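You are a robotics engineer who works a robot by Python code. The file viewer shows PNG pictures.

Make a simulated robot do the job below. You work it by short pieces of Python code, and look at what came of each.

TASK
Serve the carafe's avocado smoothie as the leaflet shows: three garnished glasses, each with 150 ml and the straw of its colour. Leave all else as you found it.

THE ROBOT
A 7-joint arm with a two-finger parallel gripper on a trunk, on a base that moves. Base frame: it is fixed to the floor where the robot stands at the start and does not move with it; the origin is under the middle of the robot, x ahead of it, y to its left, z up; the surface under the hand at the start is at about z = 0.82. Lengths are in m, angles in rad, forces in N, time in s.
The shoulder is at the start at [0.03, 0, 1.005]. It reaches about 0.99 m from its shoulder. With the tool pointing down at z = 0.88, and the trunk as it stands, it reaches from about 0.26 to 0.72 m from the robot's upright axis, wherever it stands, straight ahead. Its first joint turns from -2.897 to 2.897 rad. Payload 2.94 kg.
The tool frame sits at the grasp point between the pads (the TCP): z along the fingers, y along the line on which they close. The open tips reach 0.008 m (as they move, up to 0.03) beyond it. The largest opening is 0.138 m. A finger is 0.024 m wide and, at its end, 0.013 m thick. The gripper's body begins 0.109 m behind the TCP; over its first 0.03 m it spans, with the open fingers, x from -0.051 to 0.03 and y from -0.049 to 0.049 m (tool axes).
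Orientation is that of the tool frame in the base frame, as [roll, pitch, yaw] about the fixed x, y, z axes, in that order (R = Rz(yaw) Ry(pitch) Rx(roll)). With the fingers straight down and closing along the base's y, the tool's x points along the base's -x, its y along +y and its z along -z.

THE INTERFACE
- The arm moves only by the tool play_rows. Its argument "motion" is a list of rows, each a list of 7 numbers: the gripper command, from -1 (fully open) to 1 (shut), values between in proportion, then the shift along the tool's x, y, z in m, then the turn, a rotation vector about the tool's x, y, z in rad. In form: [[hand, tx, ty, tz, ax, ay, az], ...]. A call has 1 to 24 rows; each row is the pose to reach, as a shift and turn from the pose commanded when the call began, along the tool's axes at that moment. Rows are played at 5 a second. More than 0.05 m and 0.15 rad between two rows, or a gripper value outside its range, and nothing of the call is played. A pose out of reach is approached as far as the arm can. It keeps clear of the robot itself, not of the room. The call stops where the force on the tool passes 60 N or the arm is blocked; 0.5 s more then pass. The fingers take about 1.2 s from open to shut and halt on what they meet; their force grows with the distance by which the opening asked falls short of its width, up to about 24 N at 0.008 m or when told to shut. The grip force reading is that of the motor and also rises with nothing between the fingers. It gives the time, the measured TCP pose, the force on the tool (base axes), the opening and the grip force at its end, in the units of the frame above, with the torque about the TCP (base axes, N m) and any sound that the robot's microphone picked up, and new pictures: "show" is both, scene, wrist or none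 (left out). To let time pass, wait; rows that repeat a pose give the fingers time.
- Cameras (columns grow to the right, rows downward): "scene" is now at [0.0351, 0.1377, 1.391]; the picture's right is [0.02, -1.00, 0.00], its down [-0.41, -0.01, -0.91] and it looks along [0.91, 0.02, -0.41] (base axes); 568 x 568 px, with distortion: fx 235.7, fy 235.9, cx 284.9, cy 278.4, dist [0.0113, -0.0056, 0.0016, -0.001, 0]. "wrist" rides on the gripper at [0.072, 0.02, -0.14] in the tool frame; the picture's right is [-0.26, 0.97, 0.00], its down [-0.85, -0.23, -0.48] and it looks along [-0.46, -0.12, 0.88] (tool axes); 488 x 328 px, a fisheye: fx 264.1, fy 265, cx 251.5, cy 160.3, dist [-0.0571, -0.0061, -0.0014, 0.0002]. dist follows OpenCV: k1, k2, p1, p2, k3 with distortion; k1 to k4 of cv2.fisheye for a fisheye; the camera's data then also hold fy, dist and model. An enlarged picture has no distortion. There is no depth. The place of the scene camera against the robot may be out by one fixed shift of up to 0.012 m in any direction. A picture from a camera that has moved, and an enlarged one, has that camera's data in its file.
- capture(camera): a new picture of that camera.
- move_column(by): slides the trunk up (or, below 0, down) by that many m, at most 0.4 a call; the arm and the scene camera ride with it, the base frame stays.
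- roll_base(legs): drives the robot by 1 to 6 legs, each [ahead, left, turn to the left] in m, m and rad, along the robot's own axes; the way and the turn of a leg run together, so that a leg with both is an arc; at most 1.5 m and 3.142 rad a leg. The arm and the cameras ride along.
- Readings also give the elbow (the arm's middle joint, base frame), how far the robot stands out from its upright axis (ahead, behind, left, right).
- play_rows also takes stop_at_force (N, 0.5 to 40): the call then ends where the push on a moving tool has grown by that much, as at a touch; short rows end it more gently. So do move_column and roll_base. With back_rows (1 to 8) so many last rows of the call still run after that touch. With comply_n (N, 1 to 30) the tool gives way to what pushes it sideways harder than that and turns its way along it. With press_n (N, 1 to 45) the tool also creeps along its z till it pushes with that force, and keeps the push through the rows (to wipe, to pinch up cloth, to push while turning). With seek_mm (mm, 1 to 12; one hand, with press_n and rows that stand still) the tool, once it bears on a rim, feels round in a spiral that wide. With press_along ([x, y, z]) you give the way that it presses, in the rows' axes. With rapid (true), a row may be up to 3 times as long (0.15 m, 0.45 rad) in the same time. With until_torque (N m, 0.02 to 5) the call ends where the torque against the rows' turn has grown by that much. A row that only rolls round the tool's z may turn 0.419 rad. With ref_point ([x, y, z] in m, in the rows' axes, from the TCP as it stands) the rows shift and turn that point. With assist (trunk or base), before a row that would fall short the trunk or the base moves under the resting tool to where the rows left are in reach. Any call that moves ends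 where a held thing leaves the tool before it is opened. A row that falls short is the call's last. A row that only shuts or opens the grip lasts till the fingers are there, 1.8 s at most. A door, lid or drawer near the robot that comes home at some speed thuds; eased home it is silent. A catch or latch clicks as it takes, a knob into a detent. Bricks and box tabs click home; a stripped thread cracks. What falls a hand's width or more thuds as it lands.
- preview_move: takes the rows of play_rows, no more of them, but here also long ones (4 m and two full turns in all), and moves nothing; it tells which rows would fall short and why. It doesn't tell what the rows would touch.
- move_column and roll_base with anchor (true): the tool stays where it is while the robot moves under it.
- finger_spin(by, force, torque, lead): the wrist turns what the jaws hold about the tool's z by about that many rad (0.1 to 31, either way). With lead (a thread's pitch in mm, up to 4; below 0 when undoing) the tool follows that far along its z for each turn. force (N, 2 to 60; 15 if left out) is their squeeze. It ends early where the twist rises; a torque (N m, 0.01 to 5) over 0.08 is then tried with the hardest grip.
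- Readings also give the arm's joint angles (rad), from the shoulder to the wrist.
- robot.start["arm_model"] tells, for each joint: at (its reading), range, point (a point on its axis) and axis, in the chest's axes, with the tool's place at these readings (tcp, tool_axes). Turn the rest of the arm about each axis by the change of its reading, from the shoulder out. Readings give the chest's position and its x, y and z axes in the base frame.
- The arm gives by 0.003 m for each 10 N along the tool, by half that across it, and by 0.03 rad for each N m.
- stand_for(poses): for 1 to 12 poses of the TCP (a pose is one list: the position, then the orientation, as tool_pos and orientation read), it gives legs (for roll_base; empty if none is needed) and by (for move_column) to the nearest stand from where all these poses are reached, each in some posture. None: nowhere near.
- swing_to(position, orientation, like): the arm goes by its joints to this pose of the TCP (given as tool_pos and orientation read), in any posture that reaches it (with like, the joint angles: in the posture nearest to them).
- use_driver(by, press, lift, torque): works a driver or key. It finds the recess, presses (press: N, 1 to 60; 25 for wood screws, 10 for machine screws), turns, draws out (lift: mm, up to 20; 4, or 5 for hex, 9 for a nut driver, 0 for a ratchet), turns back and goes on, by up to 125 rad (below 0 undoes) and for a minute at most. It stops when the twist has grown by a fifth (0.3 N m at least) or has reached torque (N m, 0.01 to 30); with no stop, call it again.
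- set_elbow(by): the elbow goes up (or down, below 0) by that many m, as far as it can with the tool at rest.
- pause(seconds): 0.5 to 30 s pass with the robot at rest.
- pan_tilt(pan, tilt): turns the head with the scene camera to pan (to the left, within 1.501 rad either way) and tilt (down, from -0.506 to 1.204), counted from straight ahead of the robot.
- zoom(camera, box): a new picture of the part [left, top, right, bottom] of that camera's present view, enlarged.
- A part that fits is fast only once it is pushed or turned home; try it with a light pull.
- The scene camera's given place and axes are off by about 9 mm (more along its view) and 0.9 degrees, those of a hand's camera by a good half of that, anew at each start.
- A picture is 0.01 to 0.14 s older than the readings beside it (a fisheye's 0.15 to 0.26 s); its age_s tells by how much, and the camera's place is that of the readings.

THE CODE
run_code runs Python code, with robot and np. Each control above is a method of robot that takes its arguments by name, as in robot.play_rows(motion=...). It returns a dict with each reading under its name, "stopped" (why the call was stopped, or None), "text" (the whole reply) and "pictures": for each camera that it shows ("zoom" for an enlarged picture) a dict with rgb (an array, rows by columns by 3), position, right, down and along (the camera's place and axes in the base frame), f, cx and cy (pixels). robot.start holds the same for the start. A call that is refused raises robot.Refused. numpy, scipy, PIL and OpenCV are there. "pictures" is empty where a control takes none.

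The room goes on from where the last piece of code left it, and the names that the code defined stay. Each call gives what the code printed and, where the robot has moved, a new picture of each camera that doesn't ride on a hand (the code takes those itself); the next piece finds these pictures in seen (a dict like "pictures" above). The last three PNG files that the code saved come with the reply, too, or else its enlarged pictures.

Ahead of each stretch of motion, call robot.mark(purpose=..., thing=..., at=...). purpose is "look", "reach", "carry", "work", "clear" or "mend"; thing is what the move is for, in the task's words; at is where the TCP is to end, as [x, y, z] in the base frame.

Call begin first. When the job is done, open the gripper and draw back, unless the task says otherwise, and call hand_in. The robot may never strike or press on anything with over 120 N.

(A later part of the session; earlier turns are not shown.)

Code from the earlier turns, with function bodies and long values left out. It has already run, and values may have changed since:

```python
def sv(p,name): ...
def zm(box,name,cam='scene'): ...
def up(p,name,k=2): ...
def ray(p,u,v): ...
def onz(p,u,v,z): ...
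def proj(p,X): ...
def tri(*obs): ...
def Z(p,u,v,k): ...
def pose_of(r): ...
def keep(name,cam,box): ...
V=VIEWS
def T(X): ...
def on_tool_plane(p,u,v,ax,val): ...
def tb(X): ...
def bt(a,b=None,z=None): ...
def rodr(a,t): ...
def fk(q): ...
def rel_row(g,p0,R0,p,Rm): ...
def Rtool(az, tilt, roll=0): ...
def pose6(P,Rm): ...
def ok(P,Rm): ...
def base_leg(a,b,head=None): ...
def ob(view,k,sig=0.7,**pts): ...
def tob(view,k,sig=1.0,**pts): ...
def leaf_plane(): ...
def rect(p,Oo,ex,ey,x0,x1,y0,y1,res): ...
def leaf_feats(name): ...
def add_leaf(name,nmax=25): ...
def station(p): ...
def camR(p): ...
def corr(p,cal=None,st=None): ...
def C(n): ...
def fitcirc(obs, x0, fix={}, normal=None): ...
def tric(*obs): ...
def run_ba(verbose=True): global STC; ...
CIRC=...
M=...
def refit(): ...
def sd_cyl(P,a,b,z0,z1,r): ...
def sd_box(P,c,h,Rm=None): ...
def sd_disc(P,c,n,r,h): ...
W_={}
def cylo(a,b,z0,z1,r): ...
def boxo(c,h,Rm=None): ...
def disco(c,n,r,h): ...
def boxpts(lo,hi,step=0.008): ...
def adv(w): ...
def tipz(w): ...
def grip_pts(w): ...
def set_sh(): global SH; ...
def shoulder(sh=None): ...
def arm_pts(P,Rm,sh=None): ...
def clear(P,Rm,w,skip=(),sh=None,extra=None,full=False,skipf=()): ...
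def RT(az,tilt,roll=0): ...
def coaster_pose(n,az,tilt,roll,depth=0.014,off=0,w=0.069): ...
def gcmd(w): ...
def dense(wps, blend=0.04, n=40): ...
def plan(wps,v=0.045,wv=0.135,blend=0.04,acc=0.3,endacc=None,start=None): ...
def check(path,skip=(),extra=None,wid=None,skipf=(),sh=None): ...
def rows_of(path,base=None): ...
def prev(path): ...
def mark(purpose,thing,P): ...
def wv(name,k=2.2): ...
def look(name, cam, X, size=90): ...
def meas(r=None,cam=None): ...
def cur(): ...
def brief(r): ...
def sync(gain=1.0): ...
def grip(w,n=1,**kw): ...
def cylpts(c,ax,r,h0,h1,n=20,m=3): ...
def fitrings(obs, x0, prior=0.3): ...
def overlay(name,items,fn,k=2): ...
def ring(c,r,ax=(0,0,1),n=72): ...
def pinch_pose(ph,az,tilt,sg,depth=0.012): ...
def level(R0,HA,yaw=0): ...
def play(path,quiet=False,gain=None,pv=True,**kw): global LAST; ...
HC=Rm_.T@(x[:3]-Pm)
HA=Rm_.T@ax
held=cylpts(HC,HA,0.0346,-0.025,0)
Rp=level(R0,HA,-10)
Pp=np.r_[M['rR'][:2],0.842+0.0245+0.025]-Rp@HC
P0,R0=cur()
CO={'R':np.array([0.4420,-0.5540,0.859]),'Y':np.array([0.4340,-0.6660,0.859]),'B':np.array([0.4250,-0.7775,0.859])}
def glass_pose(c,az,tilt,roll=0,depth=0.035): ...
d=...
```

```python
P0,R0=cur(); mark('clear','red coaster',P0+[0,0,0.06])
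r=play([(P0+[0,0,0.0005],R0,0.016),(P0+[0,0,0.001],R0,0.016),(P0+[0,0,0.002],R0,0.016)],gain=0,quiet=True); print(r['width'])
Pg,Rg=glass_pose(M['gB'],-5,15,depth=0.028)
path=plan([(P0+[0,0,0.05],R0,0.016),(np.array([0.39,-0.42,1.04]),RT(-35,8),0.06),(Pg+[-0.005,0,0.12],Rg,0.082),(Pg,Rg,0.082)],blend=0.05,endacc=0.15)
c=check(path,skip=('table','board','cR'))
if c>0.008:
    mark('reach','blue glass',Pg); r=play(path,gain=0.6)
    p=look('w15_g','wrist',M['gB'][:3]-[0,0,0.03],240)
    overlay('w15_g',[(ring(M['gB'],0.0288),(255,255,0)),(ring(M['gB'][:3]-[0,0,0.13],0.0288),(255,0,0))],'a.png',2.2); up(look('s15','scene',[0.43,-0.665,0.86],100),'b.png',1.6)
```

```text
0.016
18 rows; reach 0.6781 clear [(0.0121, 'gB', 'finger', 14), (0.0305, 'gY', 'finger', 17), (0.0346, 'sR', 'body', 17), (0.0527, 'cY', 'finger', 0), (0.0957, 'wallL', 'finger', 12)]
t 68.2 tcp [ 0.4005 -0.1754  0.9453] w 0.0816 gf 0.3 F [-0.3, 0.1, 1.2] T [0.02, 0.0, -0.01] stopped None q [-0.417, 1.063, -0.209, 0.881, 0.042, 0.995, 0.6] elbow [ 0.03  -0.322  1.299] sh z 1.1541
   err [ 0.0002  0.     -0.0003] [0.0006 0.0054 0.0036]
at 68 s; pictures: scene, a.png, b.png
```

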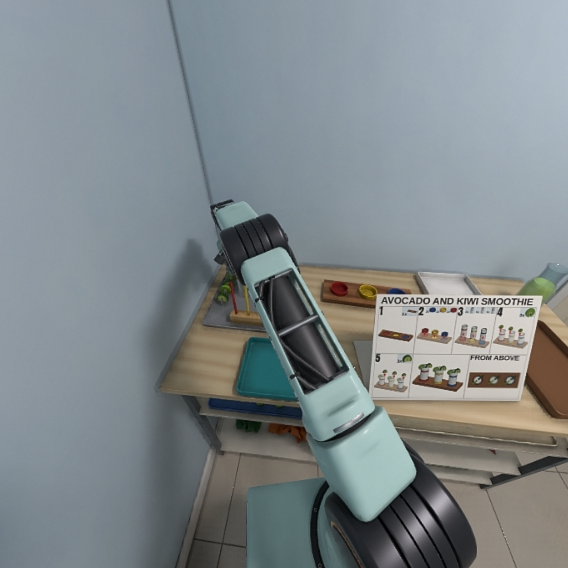

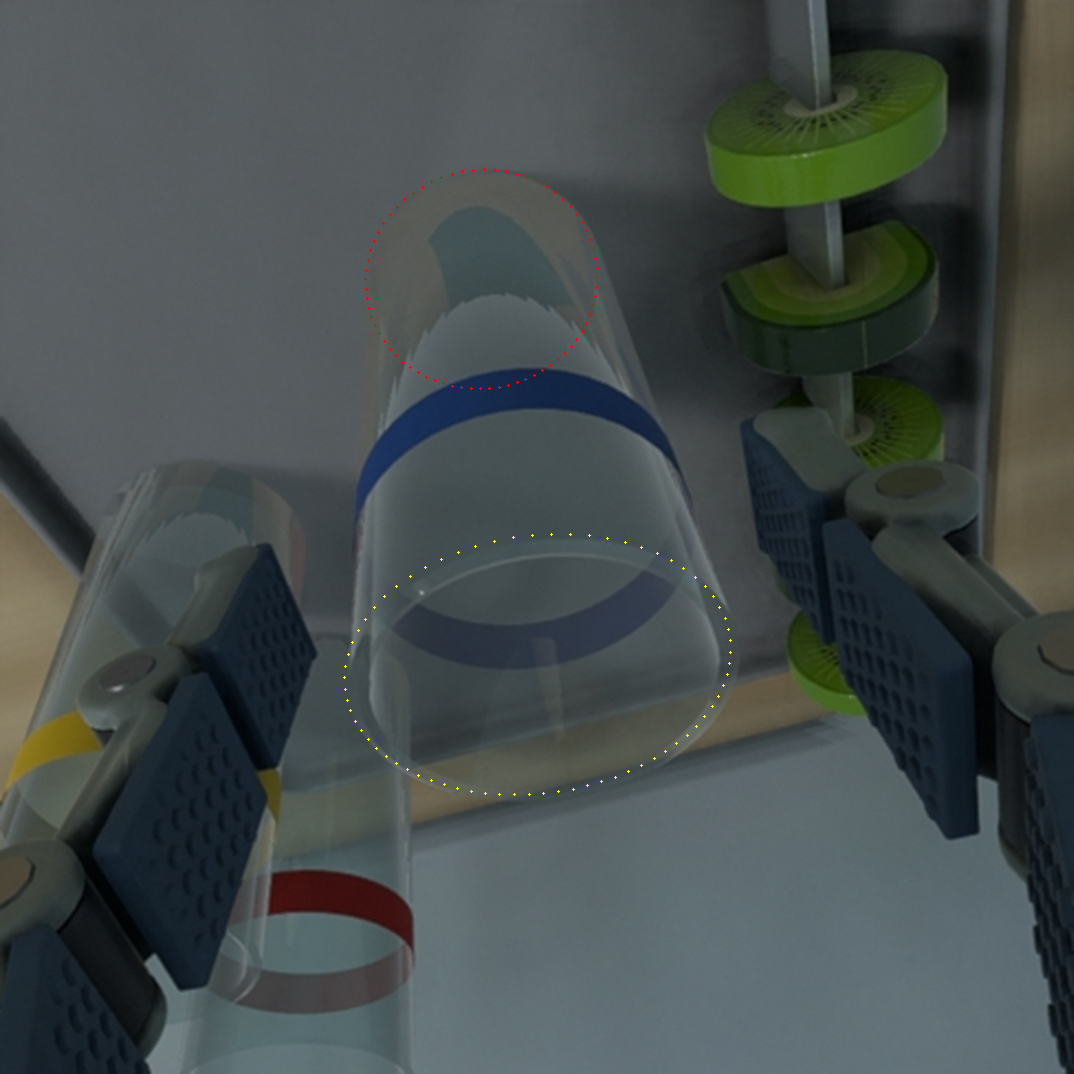

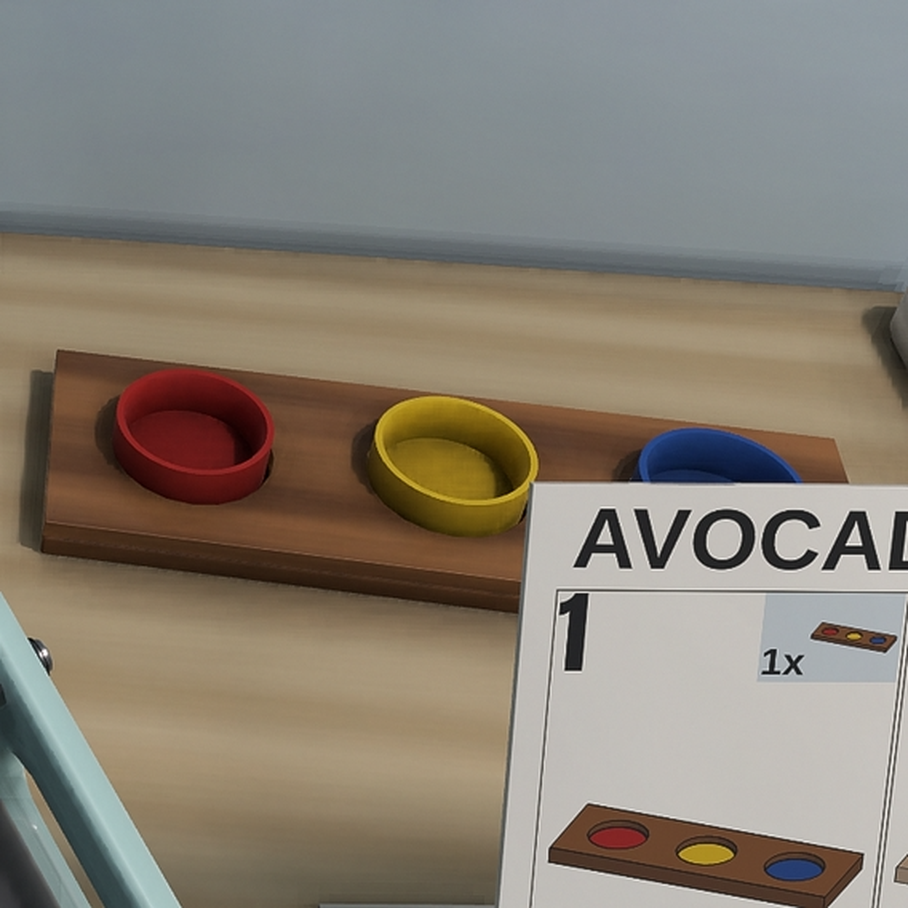

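```python
def take_glass(n,col,via,az):
    global HC,HA,held,Pp,Rp
    P0,R0=cur(); r=play([(P0,R0,0.046)]*3,gain=0,quiet=True); print('width',r['width'],r['gripper_force'])
    assert 0.052<r['width']<0.06
    Pm,Rm_=meas(cam=robot.capture(camera='wrist')['pictures']['wrist'])
    HC=Rm_.T@(M[n][:3]-Pm); HC[1]=0; HA=Rm_.T@[0,0,1]; held=cylpts(HC,HA,0.029,-0.13,0,m=10); W_.pop(n,None)
    yaw=az-np.degrees(np.arctan2(R0[1,2],R0[0,2])); Rp=level(R0,HA,yaw); Pp=CO[col]+[0,0,0.13+0.015]-Rp@HC
    path=plan([(P0+[-0.005,0,0.085],R0,0.046)]+[(np.array(v),level(R0,HA,yaw*0.5),0.046) for v in via]+[(Pp+[0,0.0,0.035],Rp,0.046),(Pp,Rp,0.046)],blend=0.04,v=0.04,endacc=0.15)
    c=check(path,extra=held,wid=0.057,skip=('table',)); assert c>0.011
    mark('carry',{'R':'red','Y':'yellow','B':'blue'}[col]+' glass',Pp-[0,0,0.036]); r=play(path)
    Pm,Rm_=meas(cam=robot.capture(camera='wrist')['pictures']['wrist']); top=Pm+Rm_@HC; ax=Rm_@HA
    look('wg'+col,'wrist',top-[0,0,0.075],190)
    overlay('wg'+col,[(ring(top,0.0288,ax),(255,255,255)),(ring(top-0.13*ax,0.0288,ax,48),(255,255,255)),(ring(CO[col],0.0346,n=48),(0,255,0))],'a.png',2.2)
take_glass('gB','B',[[0.35,-0.26,1.035],[0.37,-0.45,1.04]],-12)
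```

```text
width 0.0577 24.1
23 rows; reach 0.673 clear [(0.015, 'cB', 'held', 22), (0.0289, 'a2', 'held', 0), (0.0309, 'k1', 'held', 1), (0.0326, 'gY', 'held', 5), (0.033, 'board', 'held', 22)]
t 74.4 tcp [ 0.4198 -0.7771  0.9943] w 0.0577 gf 23.7 F [-0.2, 0.1, -1.7] T [0.03, -0.01, 0.0] stopped None q [0.52, 0.929, -0.178, 0.995, 0.232, 0.981, -0.298] elbow [ 0.045 -0.612  1.345] sh z 1.1546
   err [-0.0007 -0.0006  0.0003] [ 0.0016 -0.0001 -0.0017]
at 74 s; pictures: scene, a.png
```

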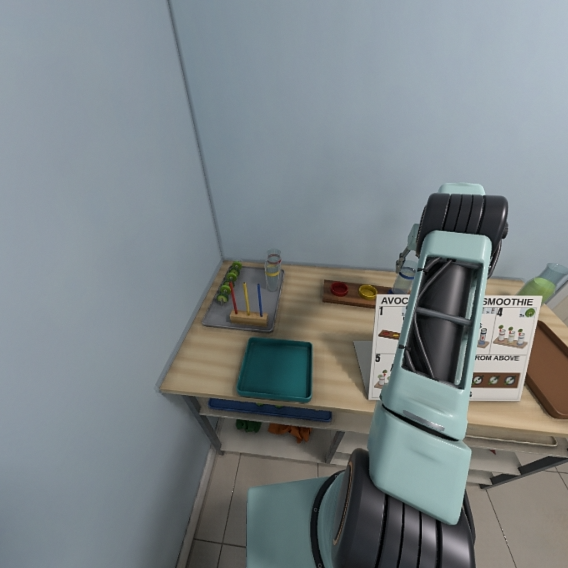

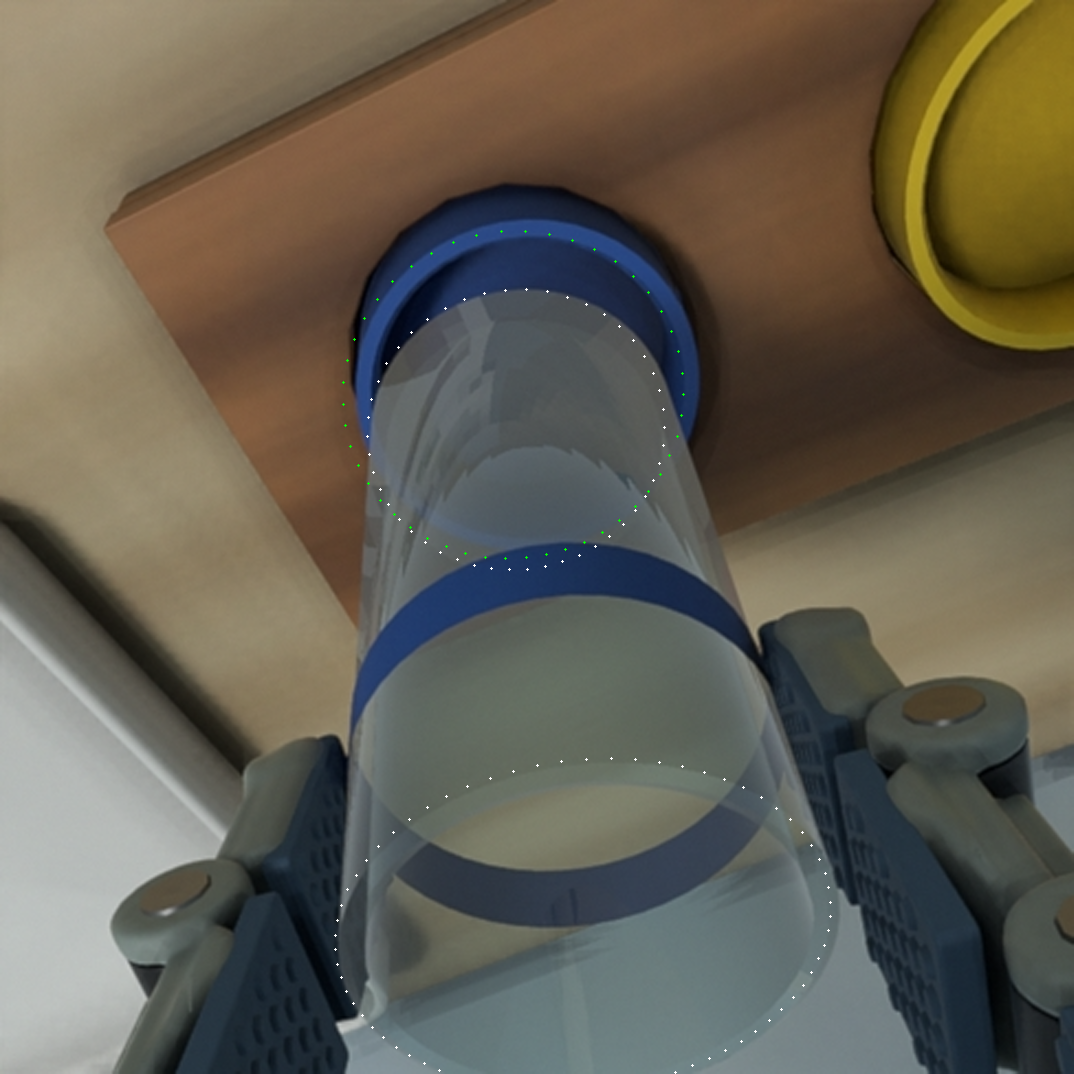

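```python
print('board FR now',tb(onz(*Z(C('wgB'),105,227,2.2),0.842)),'before',tb(onz(*Z(C('w5_c'),28,329,2.2),0.842)))
g,e=fitcirc([('wgB',2.2,[(528,219),(699,380),(356,380),(410,265),(645,265),(690,440),(367,440)])],np.r_[CO['B'],0.0346],fix={3:0.0346}); print(g,e)
g2,e=fitcirc([('wgB',2.2,[(528,219),(699,380),(356,380),(410,265),(645,265),(690,440),(367,440)])],np.r_[CO['B'],0.0346],fix={2:0.859}); print(g2,e)
print('yellow',fitcirc([('wgB',2.2,[(905,200),(1035,350),(935,290),(930,85),(1005,0)])],np.r_[CO['Y'],0.0346],fix={2:0.859}))
Pm,Rm_=meas(cam=V['wgB']); top=Pm+Rm_@HC; ax=Rm_@HA; bot=top-0.13*ax; print(bot,ax)
gb_,e=fitcirc([('wgB',2.2,[(527,289),(440,315),(610,315),(385,375),(660,375)])],np.r_[bot,0.0288],fix={2:bot[2],3:0.0288}); print(gb_,e)
```

```text
board FR now [ 0.3613 -0.8324  0.842 ] before [ 0.3628 -0.8364  0.842 ]
[ 0.4245 -0.7738  0.8597  0.0346] 0.00036
[ 0.4248 -0.7739  0.859   0.0347] 0.00036
yellow (array([ 0.4341, -0.6607,  0.859 ,  0.0354]), 0.00074)
[ 0.4241 -0.7776  0.8744] [ 0.0005 -0.0019  1.    ]
[ 0.4247 -0.7767  0.8744  0.0288] 0.0001
at 74 s; pictures: none, as the robot has not moved
```

```python
for nm,k,pl in [('s15',1.6,[(58,350),(44,522),(835,439)]),('s2_board',1.8,[(80,280),(63,484),(958,386)])]:
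    print(nm,[tb(onz(*Z(C(nm),u,v,k),0.842))[:2] for u,v in pl])
print('leaf',tb(onz(*Z(C('s15'),533,483,1.6),1.0855)),tb(onz(*Z(C('s2_board'),588,504,1.8),1.0855)))
print('w14 BL',tb(onz(*Z(C('w14_c'),1008,134,2.2),0.842)),'w13',[tb(onz(*Z(C('w13_c'),u,v,2.2),0.842))[:2] for u,v in [(587,433),(459,884)]])
def insert_glass(col,d):
    P0,R0=cur(); d=np.r_[d[:2],0]
    r=play(plan([(P0+d+[0,0,-0.008],R0,0.046),(P0+d+[0,0,-0.012],R0,0.046)],v=0.01,acc=0.5),gain=0,quiet=True)
    r=play([(P0+d+[0,0,-0.012-0.004*i],R0,0.046) for i in range(1,9)],gain=0,stop_at_force=5)
    Pm,Rm_=meas(); print('glass top',Pm+Rm_@HC)
insert_glass('B',g2-gb_)
up(look('wgB2','wrist',CO['B']+[0,0,0.02],150),'a.png',2)
```

```text
s15 [array([ 0.5028, -0.4968]), array([ 0.3879, -0.4876]), array([ 0.4775, -0.8459])]
s2_board [array([ 0.5023, -0.4962]), array([ 0.388 , -0.4873]), array([ 0.4767, -0.845 ])]
leaf [ 0.1756 -0.5931  1.0855] [ 0.1753 -0.5919  1.0855]
w14 BL [ 0.5042 -0.4946  0.842 ] w13 [array([ 0.3855, -0.49  ]), array([ 0.3588, -0.8417])]
t 77.1 tcp [ 0.4198 -0.773   0.9713] w 0.0577 gf 23.6 F [0.5, -1.8, 0.3] T [-0.03, -0.02, 0.01] stopped stopped in row 5: the force on the tool changed by as much as was asked; the commanded pose now lies on the row's line, as far along as the tool got q [0.517, 0.944, -0.171, 1.035, 0.236, 0.923, -0.302] elbow [ 0.048 -0.61   1.338] sh z 1.1546
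  | stopped in row 5: the force on the tool changed by as much as was asked; the commanded pose now lies on the row's line, as far along as the tool got
   err [-0.0006  0.0009  0.0212] [ 0.0001 -0.0033 -0.0007]
glass top [ 0.4242 -0.774   0.9814]
at 77 s; pictures: scene, a.png
```

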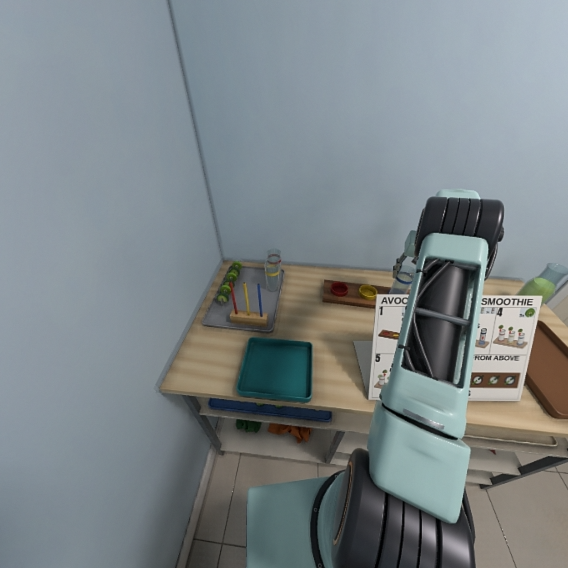

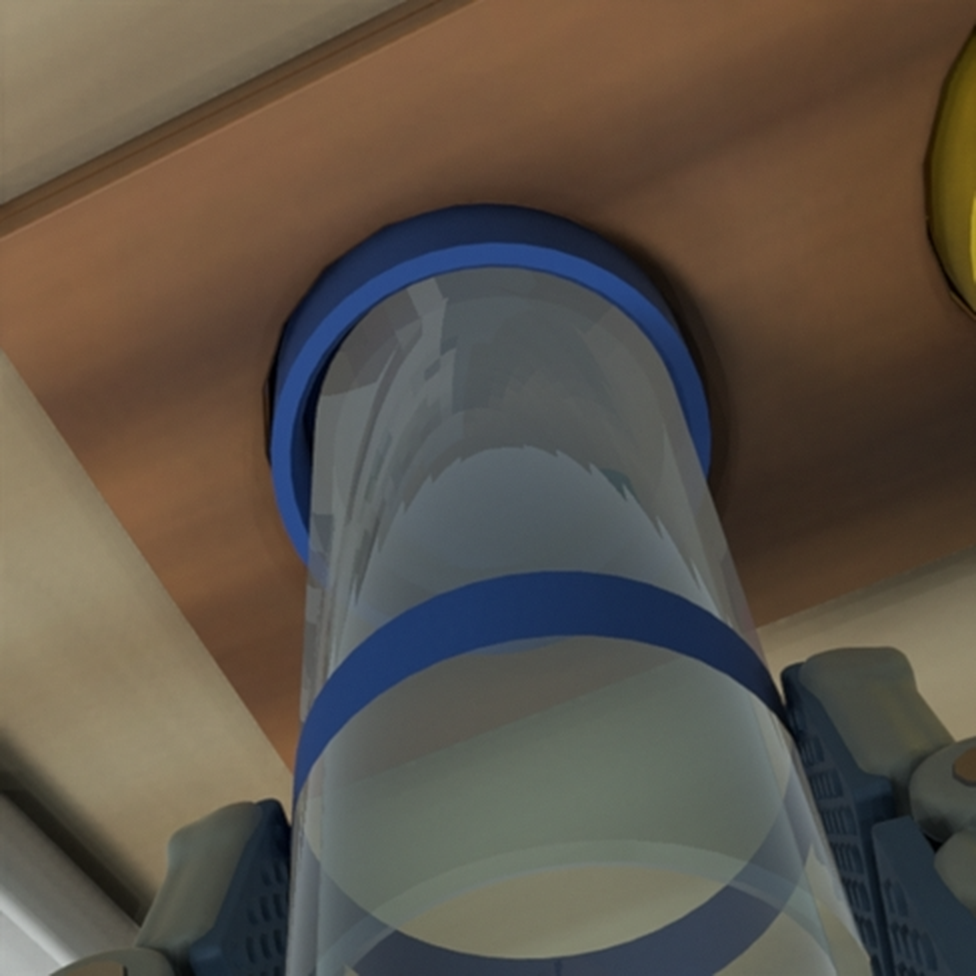

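```python
P0,R0=cur(); d=np.array([0.0003,-0.0018,0])
r=play([(P0+d,R0,0.046)]+[(P0+d+[0,0,-0.003*i],R0,0.046) for i in range(1,8)],gain=0,stop_at_force=7)
Pm,Rm_=meas(); print('glass top',Pm+Rm_@HC)
up(look('wgB3','wrist',CO['B']+[0,0,0.02],150),'a.png',2)
```

```text
t 79.3 tcp [ 0.4196 -0.7751  0.9571] w 0.0577 gf 23.5 F [0.5, -0.2, 0.1] T [-0.04, -0.03, 0.01] stopped stopped in row 8: the force on the tool changed by as much as was asked; the commanded pose now lies on the row's line, as far along as the tool got q [0.522, 0.963, -0.166, 1.04, 0.237, 0.901, -0.311] elbow [ 0.05  -0.613  1.331] sh z 1.1546
  | stopped in row 8: the force on the tool changed by as much as was asked; the commanded pose now lies on the row's line, as far along as the tool got
   err [-0.0003  0.0001  0.007 ] [-0.      0.0012  0.0018]
glass top [ 0.424  -0.7761  0.9672]
at 79 s; pictures: scene, a.png
```

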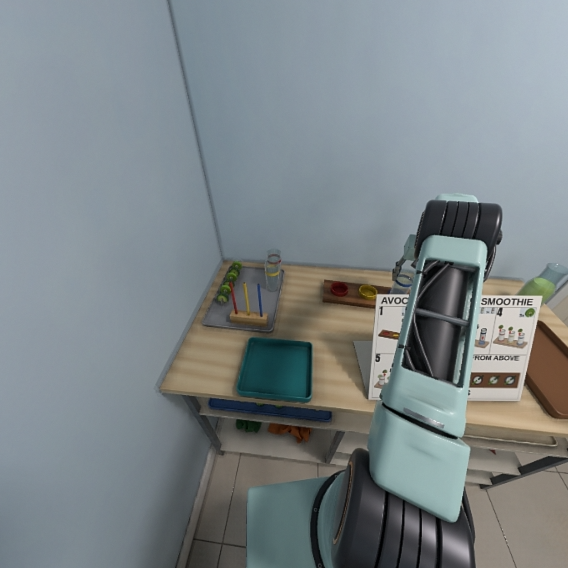

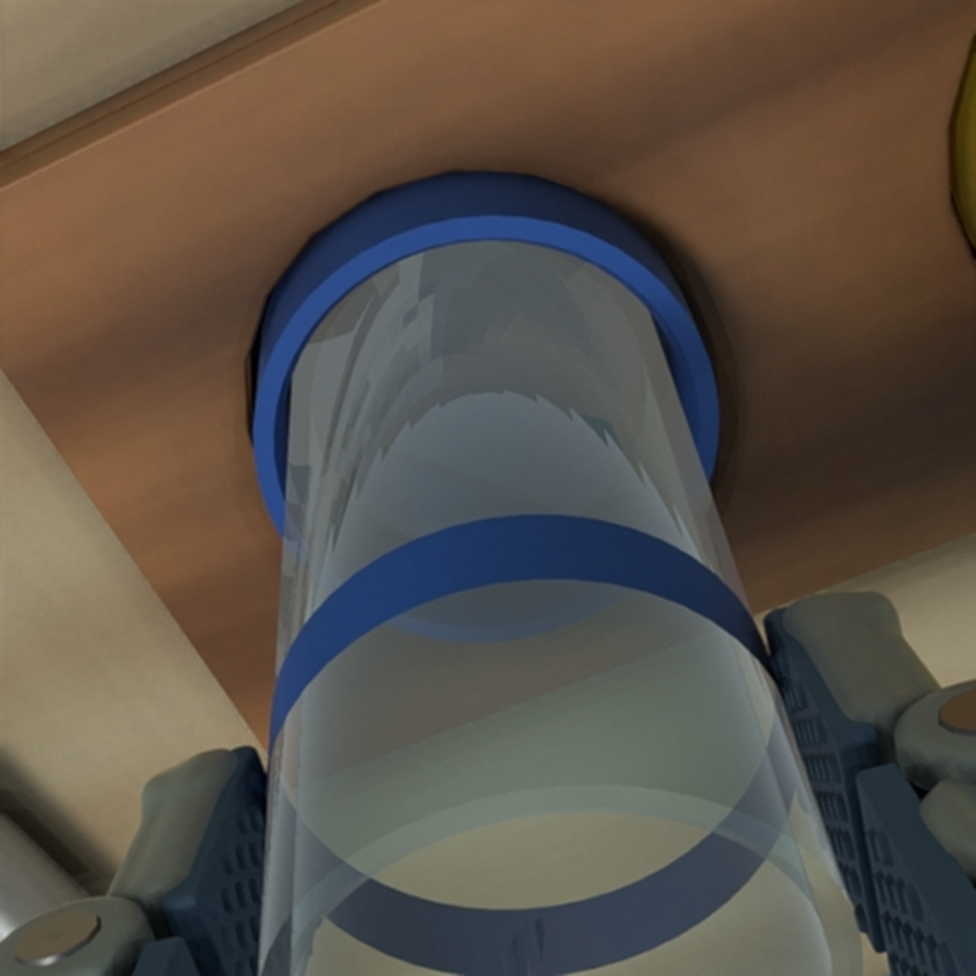

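```python
GL={'B':np.array([0.424,-0.7762,0.967])}
NAME={'R':'red','Y':'yellow','B':'blue'}
def next_glass(prev_col,n,az,tilt):
    P0,R0=cur(); mark('clear',NAME[prev_col]+' glass',P0+[0,0,0.06])
    r=play([(P0,R0,0.082)]*3,gain=0,quiet=True); print(r['width'])
    g=GL[prev_col]; W_['G'+prev_col]=cylo(g[0],g[1],0.83,0.967,0.0288)
    Pg,Rg=glass_pose(M[n],az,tilt,depth=0.028)
    path=plan([(P0+[-0.008,0,0.095],R0,0.082),(Pg+[-0.02,0,0.10],Rg,0.082),(Pg,Rg,0.082)],blend=0.035,endacc=0.15)
    c=check(path,skip=('table','board')); assert c>0.008
    mark('reach',NAME[n[1]]+' glass',Pg); r=play(path,gain=0.6)
    look('wp'+n,'wrist',M[n][:3]-[0,0,0.03],240)
    overlay('wp'+n,[(ring(M[n],0.0288),(255,255,0)),(ring(M[n][:3]-[0,0,0.13],0.0288),(255,0,0))],'a.png',2)
next_glass('B','gY',0,15)
```

```text
0.0826
20 rows; reach 0.6607 clear [(0.0118, 'GB', 'finger', 1), (0.0122, 'gY', 'finger', 16), (0.0431, 'gR', 'finger', 19), (0.0593, 'sB', 'body', 19), (0.0803, 'cB', 'finger', 0)]
t 84.8 tcp [ 0.4443 -0.2801  0.9443] w 0.0826 gf 0.0 F [-0.3, 0.4, -0.6] T [-0.02, 0.02, 0.02] stopped None q [-0.225, 1.023, -0.159, 0.958, 0.052, 0.92, 0.335] elbow [ 0.054 -0.38   1.313] sh z 1.1546
   err [ 0.0007 -0.0007 -0.0015] [-0.003  -0.0006  0.0003]
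at 85 s; pictures: scene, a.png
```

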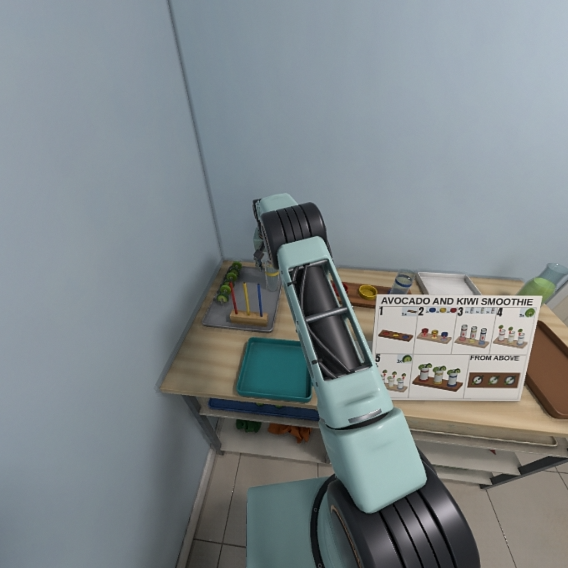

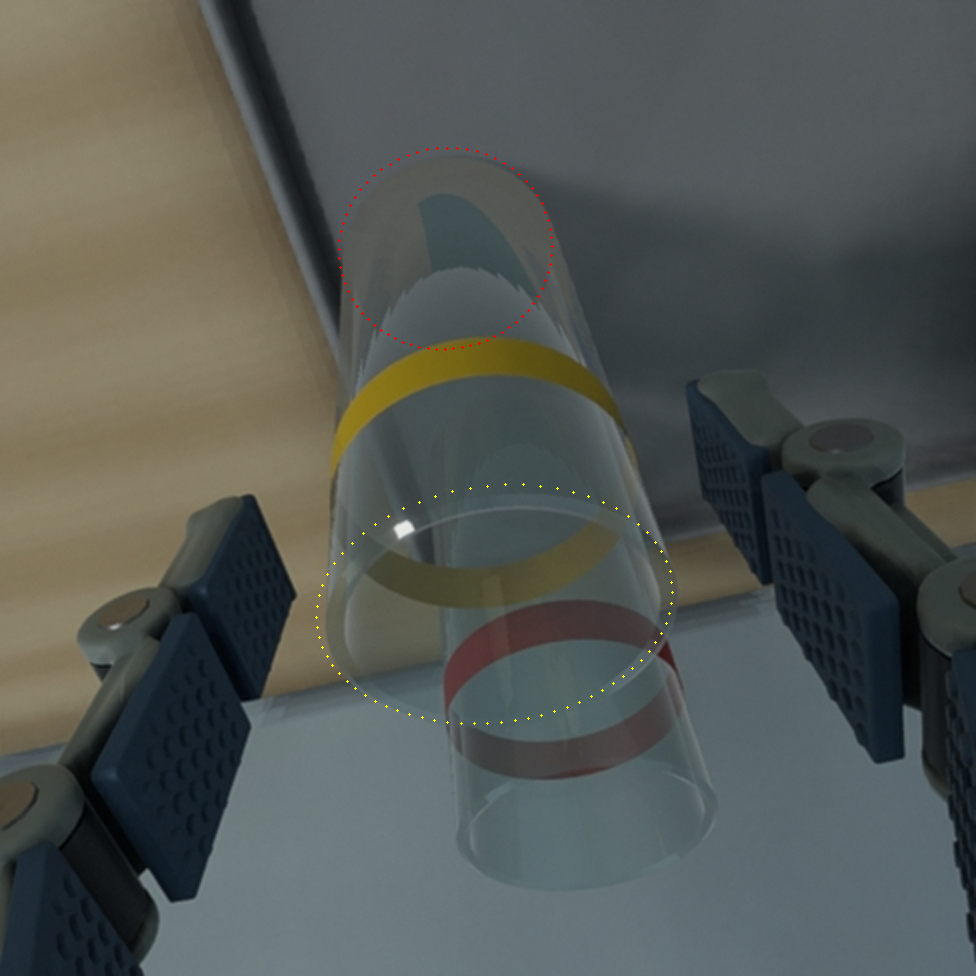

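```python
M['gY'][:2]+=[0.0015,0.0006]; CO['Y']=np.array([0.4335,-0.6652,0.859])
take_glass('gY','Y',[[0.425,-0.45,1.035]],-5)
```

```text
width 0.0573 23.6
17 rows; reach 0.6648 clear [(0.015, 'cY', 'held', 16), (0.0156, 'gR', 'held', 0), (0.033, 'board', 'held', 16), (0.0363, 'gR', 'finger', 0), (0.041, 'GB', 'finger', 16)]
t 90.0 tcp [ 0.4277 -0.6635  0.9914] w 0.0573 gf 24.3 F [0.0, 0.2, -1.9] T [0.0, 0.04, 0.0] stopped None q [0.386, 0.833, -0.108, 1.176, 0.157, 0.881, -0.246] elbow [ 0.036 -0.568  1.374] sh z 1.1546
   err [-0.0005  0.0013 -0.0016] [ 0.002   0.0006 -0.0007]
at 90 s; pictures: scene, a.png
```

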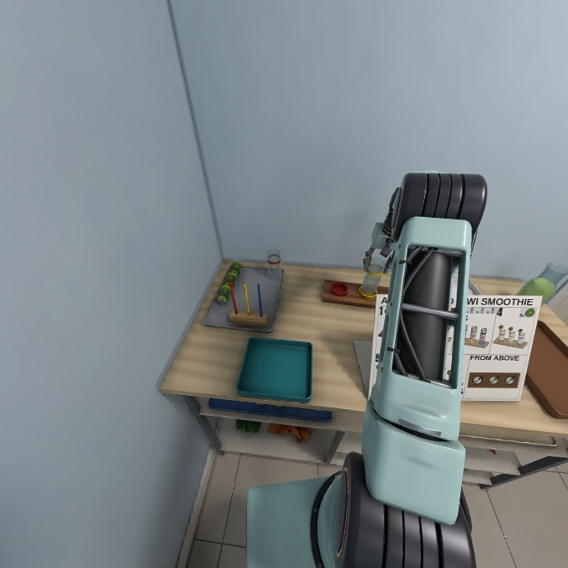

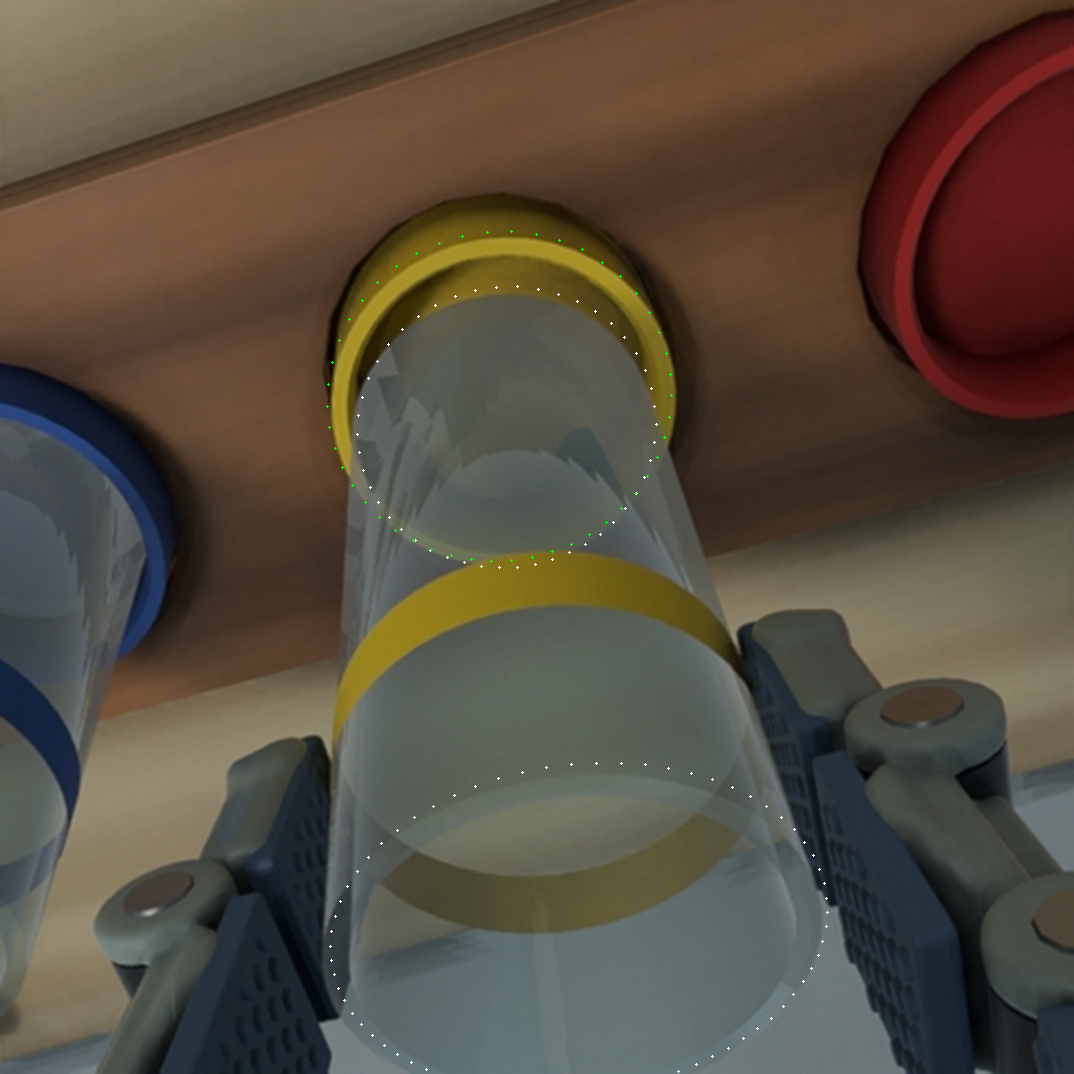

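```python
g2,e=fitcirc([('wgY',2.2,[(505,237),(677,400),(331,400),(385,285),(622,283),(669,455),(345,470)])],np.r_[CO['Y'],0.0346],fix={2:0.859}); print(g2,e)
Pm,Rm_=meas(cam=V['wgY']); bot=Pm+Rm_@HC-0.13*Rm_@HA; print(bot)
gb_,e=fitcirc([('wgY',2.2,[(510,294),(420,320),(595,322),(365,385),(645,385)])],np.r_[bot,0.0288],fix={2:bot[2],3:0.0288}); print(gb_,e)
def insert_glass(col,d):
    P0,R0=cur(); d=np.r_[d[:2],0]
    r=play([(P0+d*0.7+[0,0,-0.004],R0,0.046)]+[(P0+d+[0,0,-0.004-0.005*i],R0,0.046) for i in range(1,9)],gain=0,stop_at_force=7)
    Pm,Rm_=meas(); top=Pm+Rm_@HC; print('glass top',top); return top
top=insert_glass('Y',(g2-gb_)*0.7)
up(look('wgY2','wrist',CO['Y']+[0,0,0.02],150),'b.png',1.6)
if top[2]<0.970:
    GL['Y']=np.r_[top[:2],0.967]; next_glass('Y','gR',5,25)
```

```text
[ 0.4355 -0.6648  0.859   0.0351] 0.00028
[ 0.4329 -0.6644  0.8726]
[ 0.434  -0.6654  0.8726  0.0288] 0.0001
t 92.5 tcp [ 0.429  -0.6636  0.9566] w 0.0573 gf 23.7 F [0.2, 0.6, 0.7] T [-0.01, -0.04, 0.03] stopped stopped in row 9: the force on the tool changed by as much as was asked; the commanded pose now lies on the row's line, as far along as the tool got q [0.389, 0.874, -0.099, 1.208, 0.162, 0.801, -0.255] elbow [ 0.046 -0.567  1.362] sh z 1.1546
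  | stopped in row 9: the force on the tool changed by as much as was asked; the commanded pose now lies on the row's line, as far along as the tool got
   err [-0.0001  0.0005  0.0081] [ 0.0004 -0.0056 -0.0015]
glass top [ 0.4342 -0.664   0.9676]
0.082
18 rows; reach 0.6815 clear [(0.0116, 'GY', 'finger', 1), (0.0117, 'gR', 'finger', 14), (0.0219, 'GB', 'finger', 0), (0.0797, 'cY', 'finger', 0), (0.086, 'wallB', 'finger', 17)]
t 97.7 tcp [ 0.5148 -0.2779  0.9429] w 0.082 gf 0.1 F [-0.1, -0.4, 0.3] T [-0.02, 0.0, 0.02] stopped None q [-0.175, 1.15, -0.134, 0.752, 0.019, 0.827, 0.253] elbow [ 0.075 -0.39   1.269] sh z 1.1546
   err [ 0.0006  0.0001 -0.0017] [-0.0004  0.0087  0.0005]
at 98 s; pictures: scene, b.png, a.png
```

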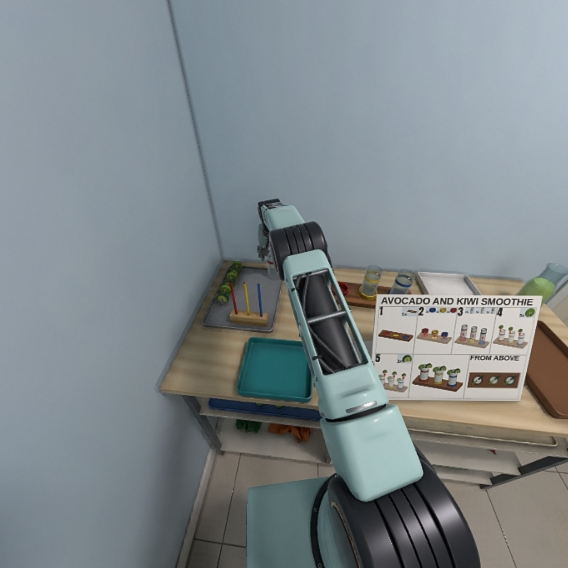

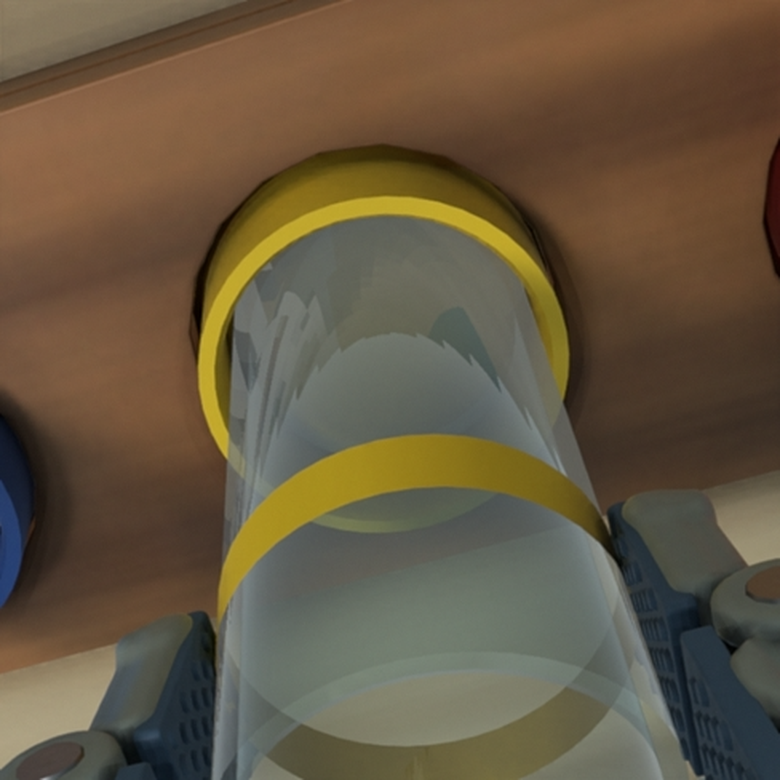

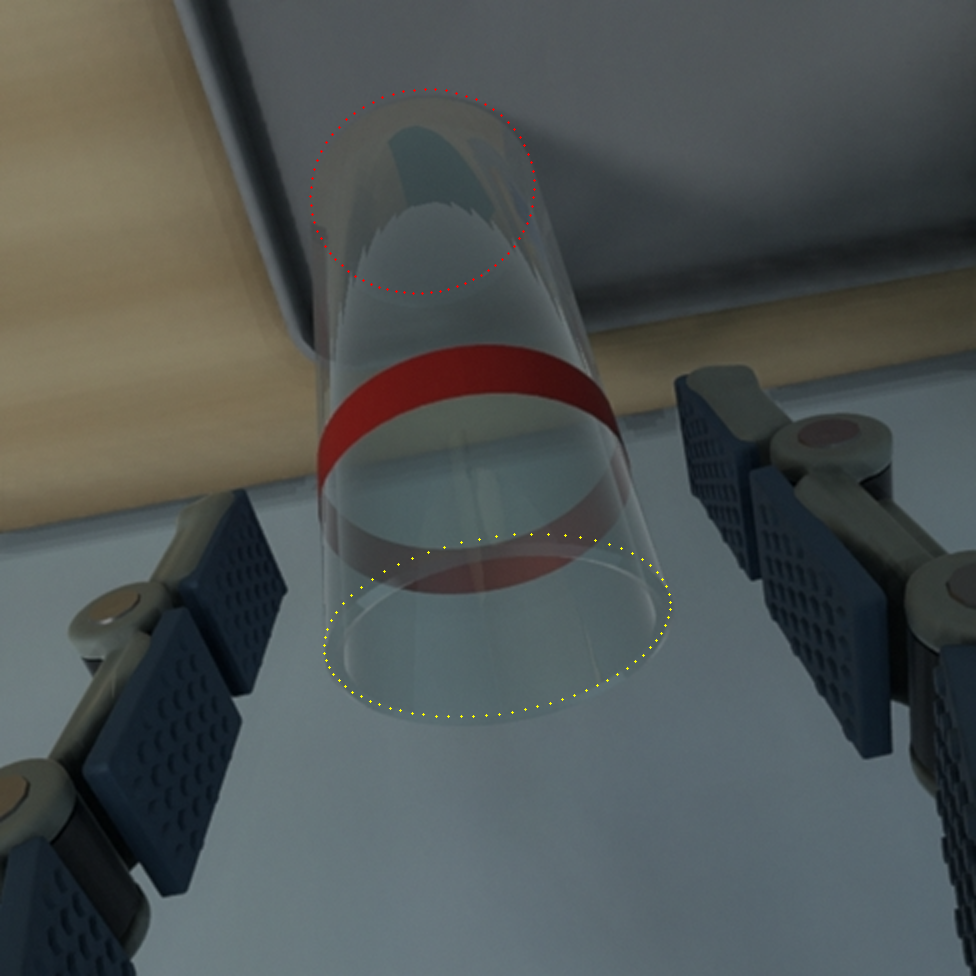

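```python
M['gR'][:2]+=[0.002,0.0003]; CO['R']=np.array([0.4418,-0.5532,0.859])
take_glass('gR','R',[[0.46,-0.42,1.03]],0)
```

```text
width 0.0571 23.4
15 rows; reach 0.6847 clear [(0.015, 'cR', 'held', 14), (0.033, 'board', 'held', 14), (0.0406, 'GY', 'finger', 13), (0.0558, 'GY', 'held', 11), (0.0731, 'wallB', 'held', 0)]
t 102.2 tcp [ 0.4331 -0.5542  0.9883] w 0.0571 gf 23.9 F [0.7, -0.1, -2.2] T [0.03, 0.01, 0.0] stopped None q [0.255, 0.705, -0.042, 1.463, 0.115, 0.555, -0.166] elbow [ 0.015 -0.525  1.405] sh z 1.1546
   err [ 0.0007 -0.001  -0.0028] [-0.0013  0.0047  0.0041]
at 102 s; pictures: scene, a.png
```

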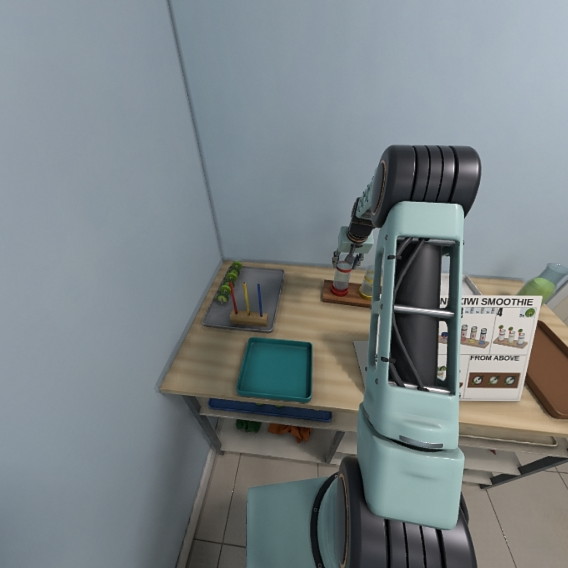

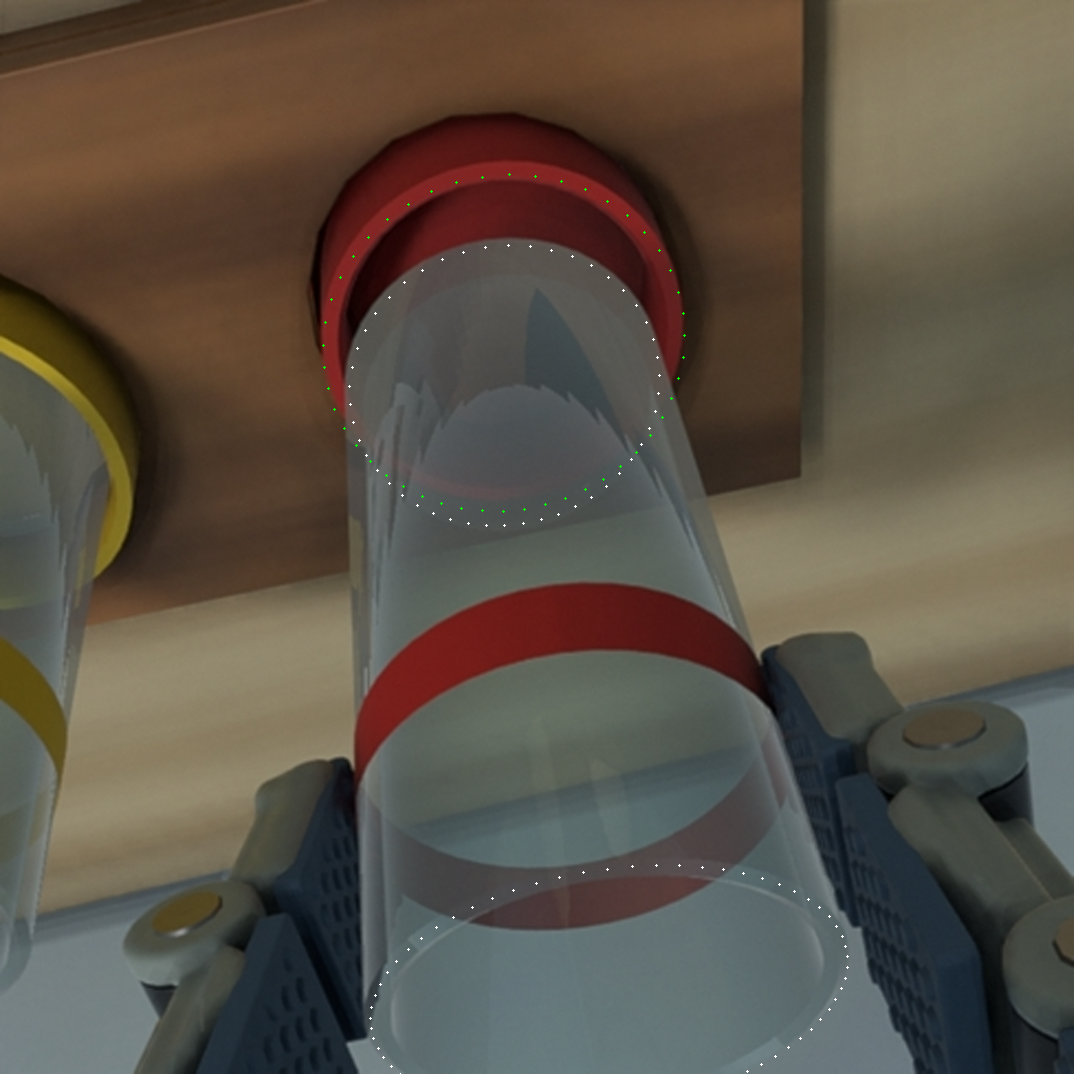

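```python
g2,e=fitcirc([('wgR',2.2,[(510,160),(683,315),(321,335),(380,210),(632,205),(675,380),(342,415)])],np.r_[CO['R'],0.0346],fix={2:0.859}); print(g2,e)
Pm,Rm_=meas(cam=V['wgR']); bot=Pm+Rm_@HC-0.13*Rm_@HA; print(bot)
gb_,e=fitcirc([('wgR',2.2,[(515,238),(420,264),(600,262),(358,325),(650,320)])],np.r_[bot,0.0288],fix={2:bot[2],3:0.0288}); print(gb_,e)
top=insert_glass('R',(g2-gb_)*0.7)
up(look('wgR2','wrist',CO['R']+[0,0,0.02],150),'b.png',1.6); up(look('sgR2','scene',CO['R']+[0,0,0.05],50),'a.png',1.6)
```

```text
[ 0.4394 -0.5527  0.859   0.0345] 0.00011
[ 0.4416 -0.5544  0.8713]
[ 0.4403 -0.5542  0.8713  0.0288] 0.00034
t 104.2 tcp [ 0.4325 -0.5533  0.9672] w 0.0571 gf 24.1 F [0.3, -0.7, -2.6] T [-0.05, -0.05, 0.01] stopped stopped in row 7: the force on the tool changed by as much as was asked; the commanded pose now lies on the row's line, as far along as the tool got q [0.26, 0.731, -0.033, 1.491, 0.119, 0.494, -0.173] elbow [ 0.022 -0.526  1.399] sh z 1.1546
  | stopped in row 7: the force on the tool changed by as much as was asked; the commanded pose now lies on the row's line, as far along as the tool got
   err [ 0.0006 -0.0008  0.021 ] [ 0.0004 -0.0045  0.0024]
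glass top [ 0.4419 -0.5533  0.9801]
at 104 s; pictures: scene, b.png, a.png
```

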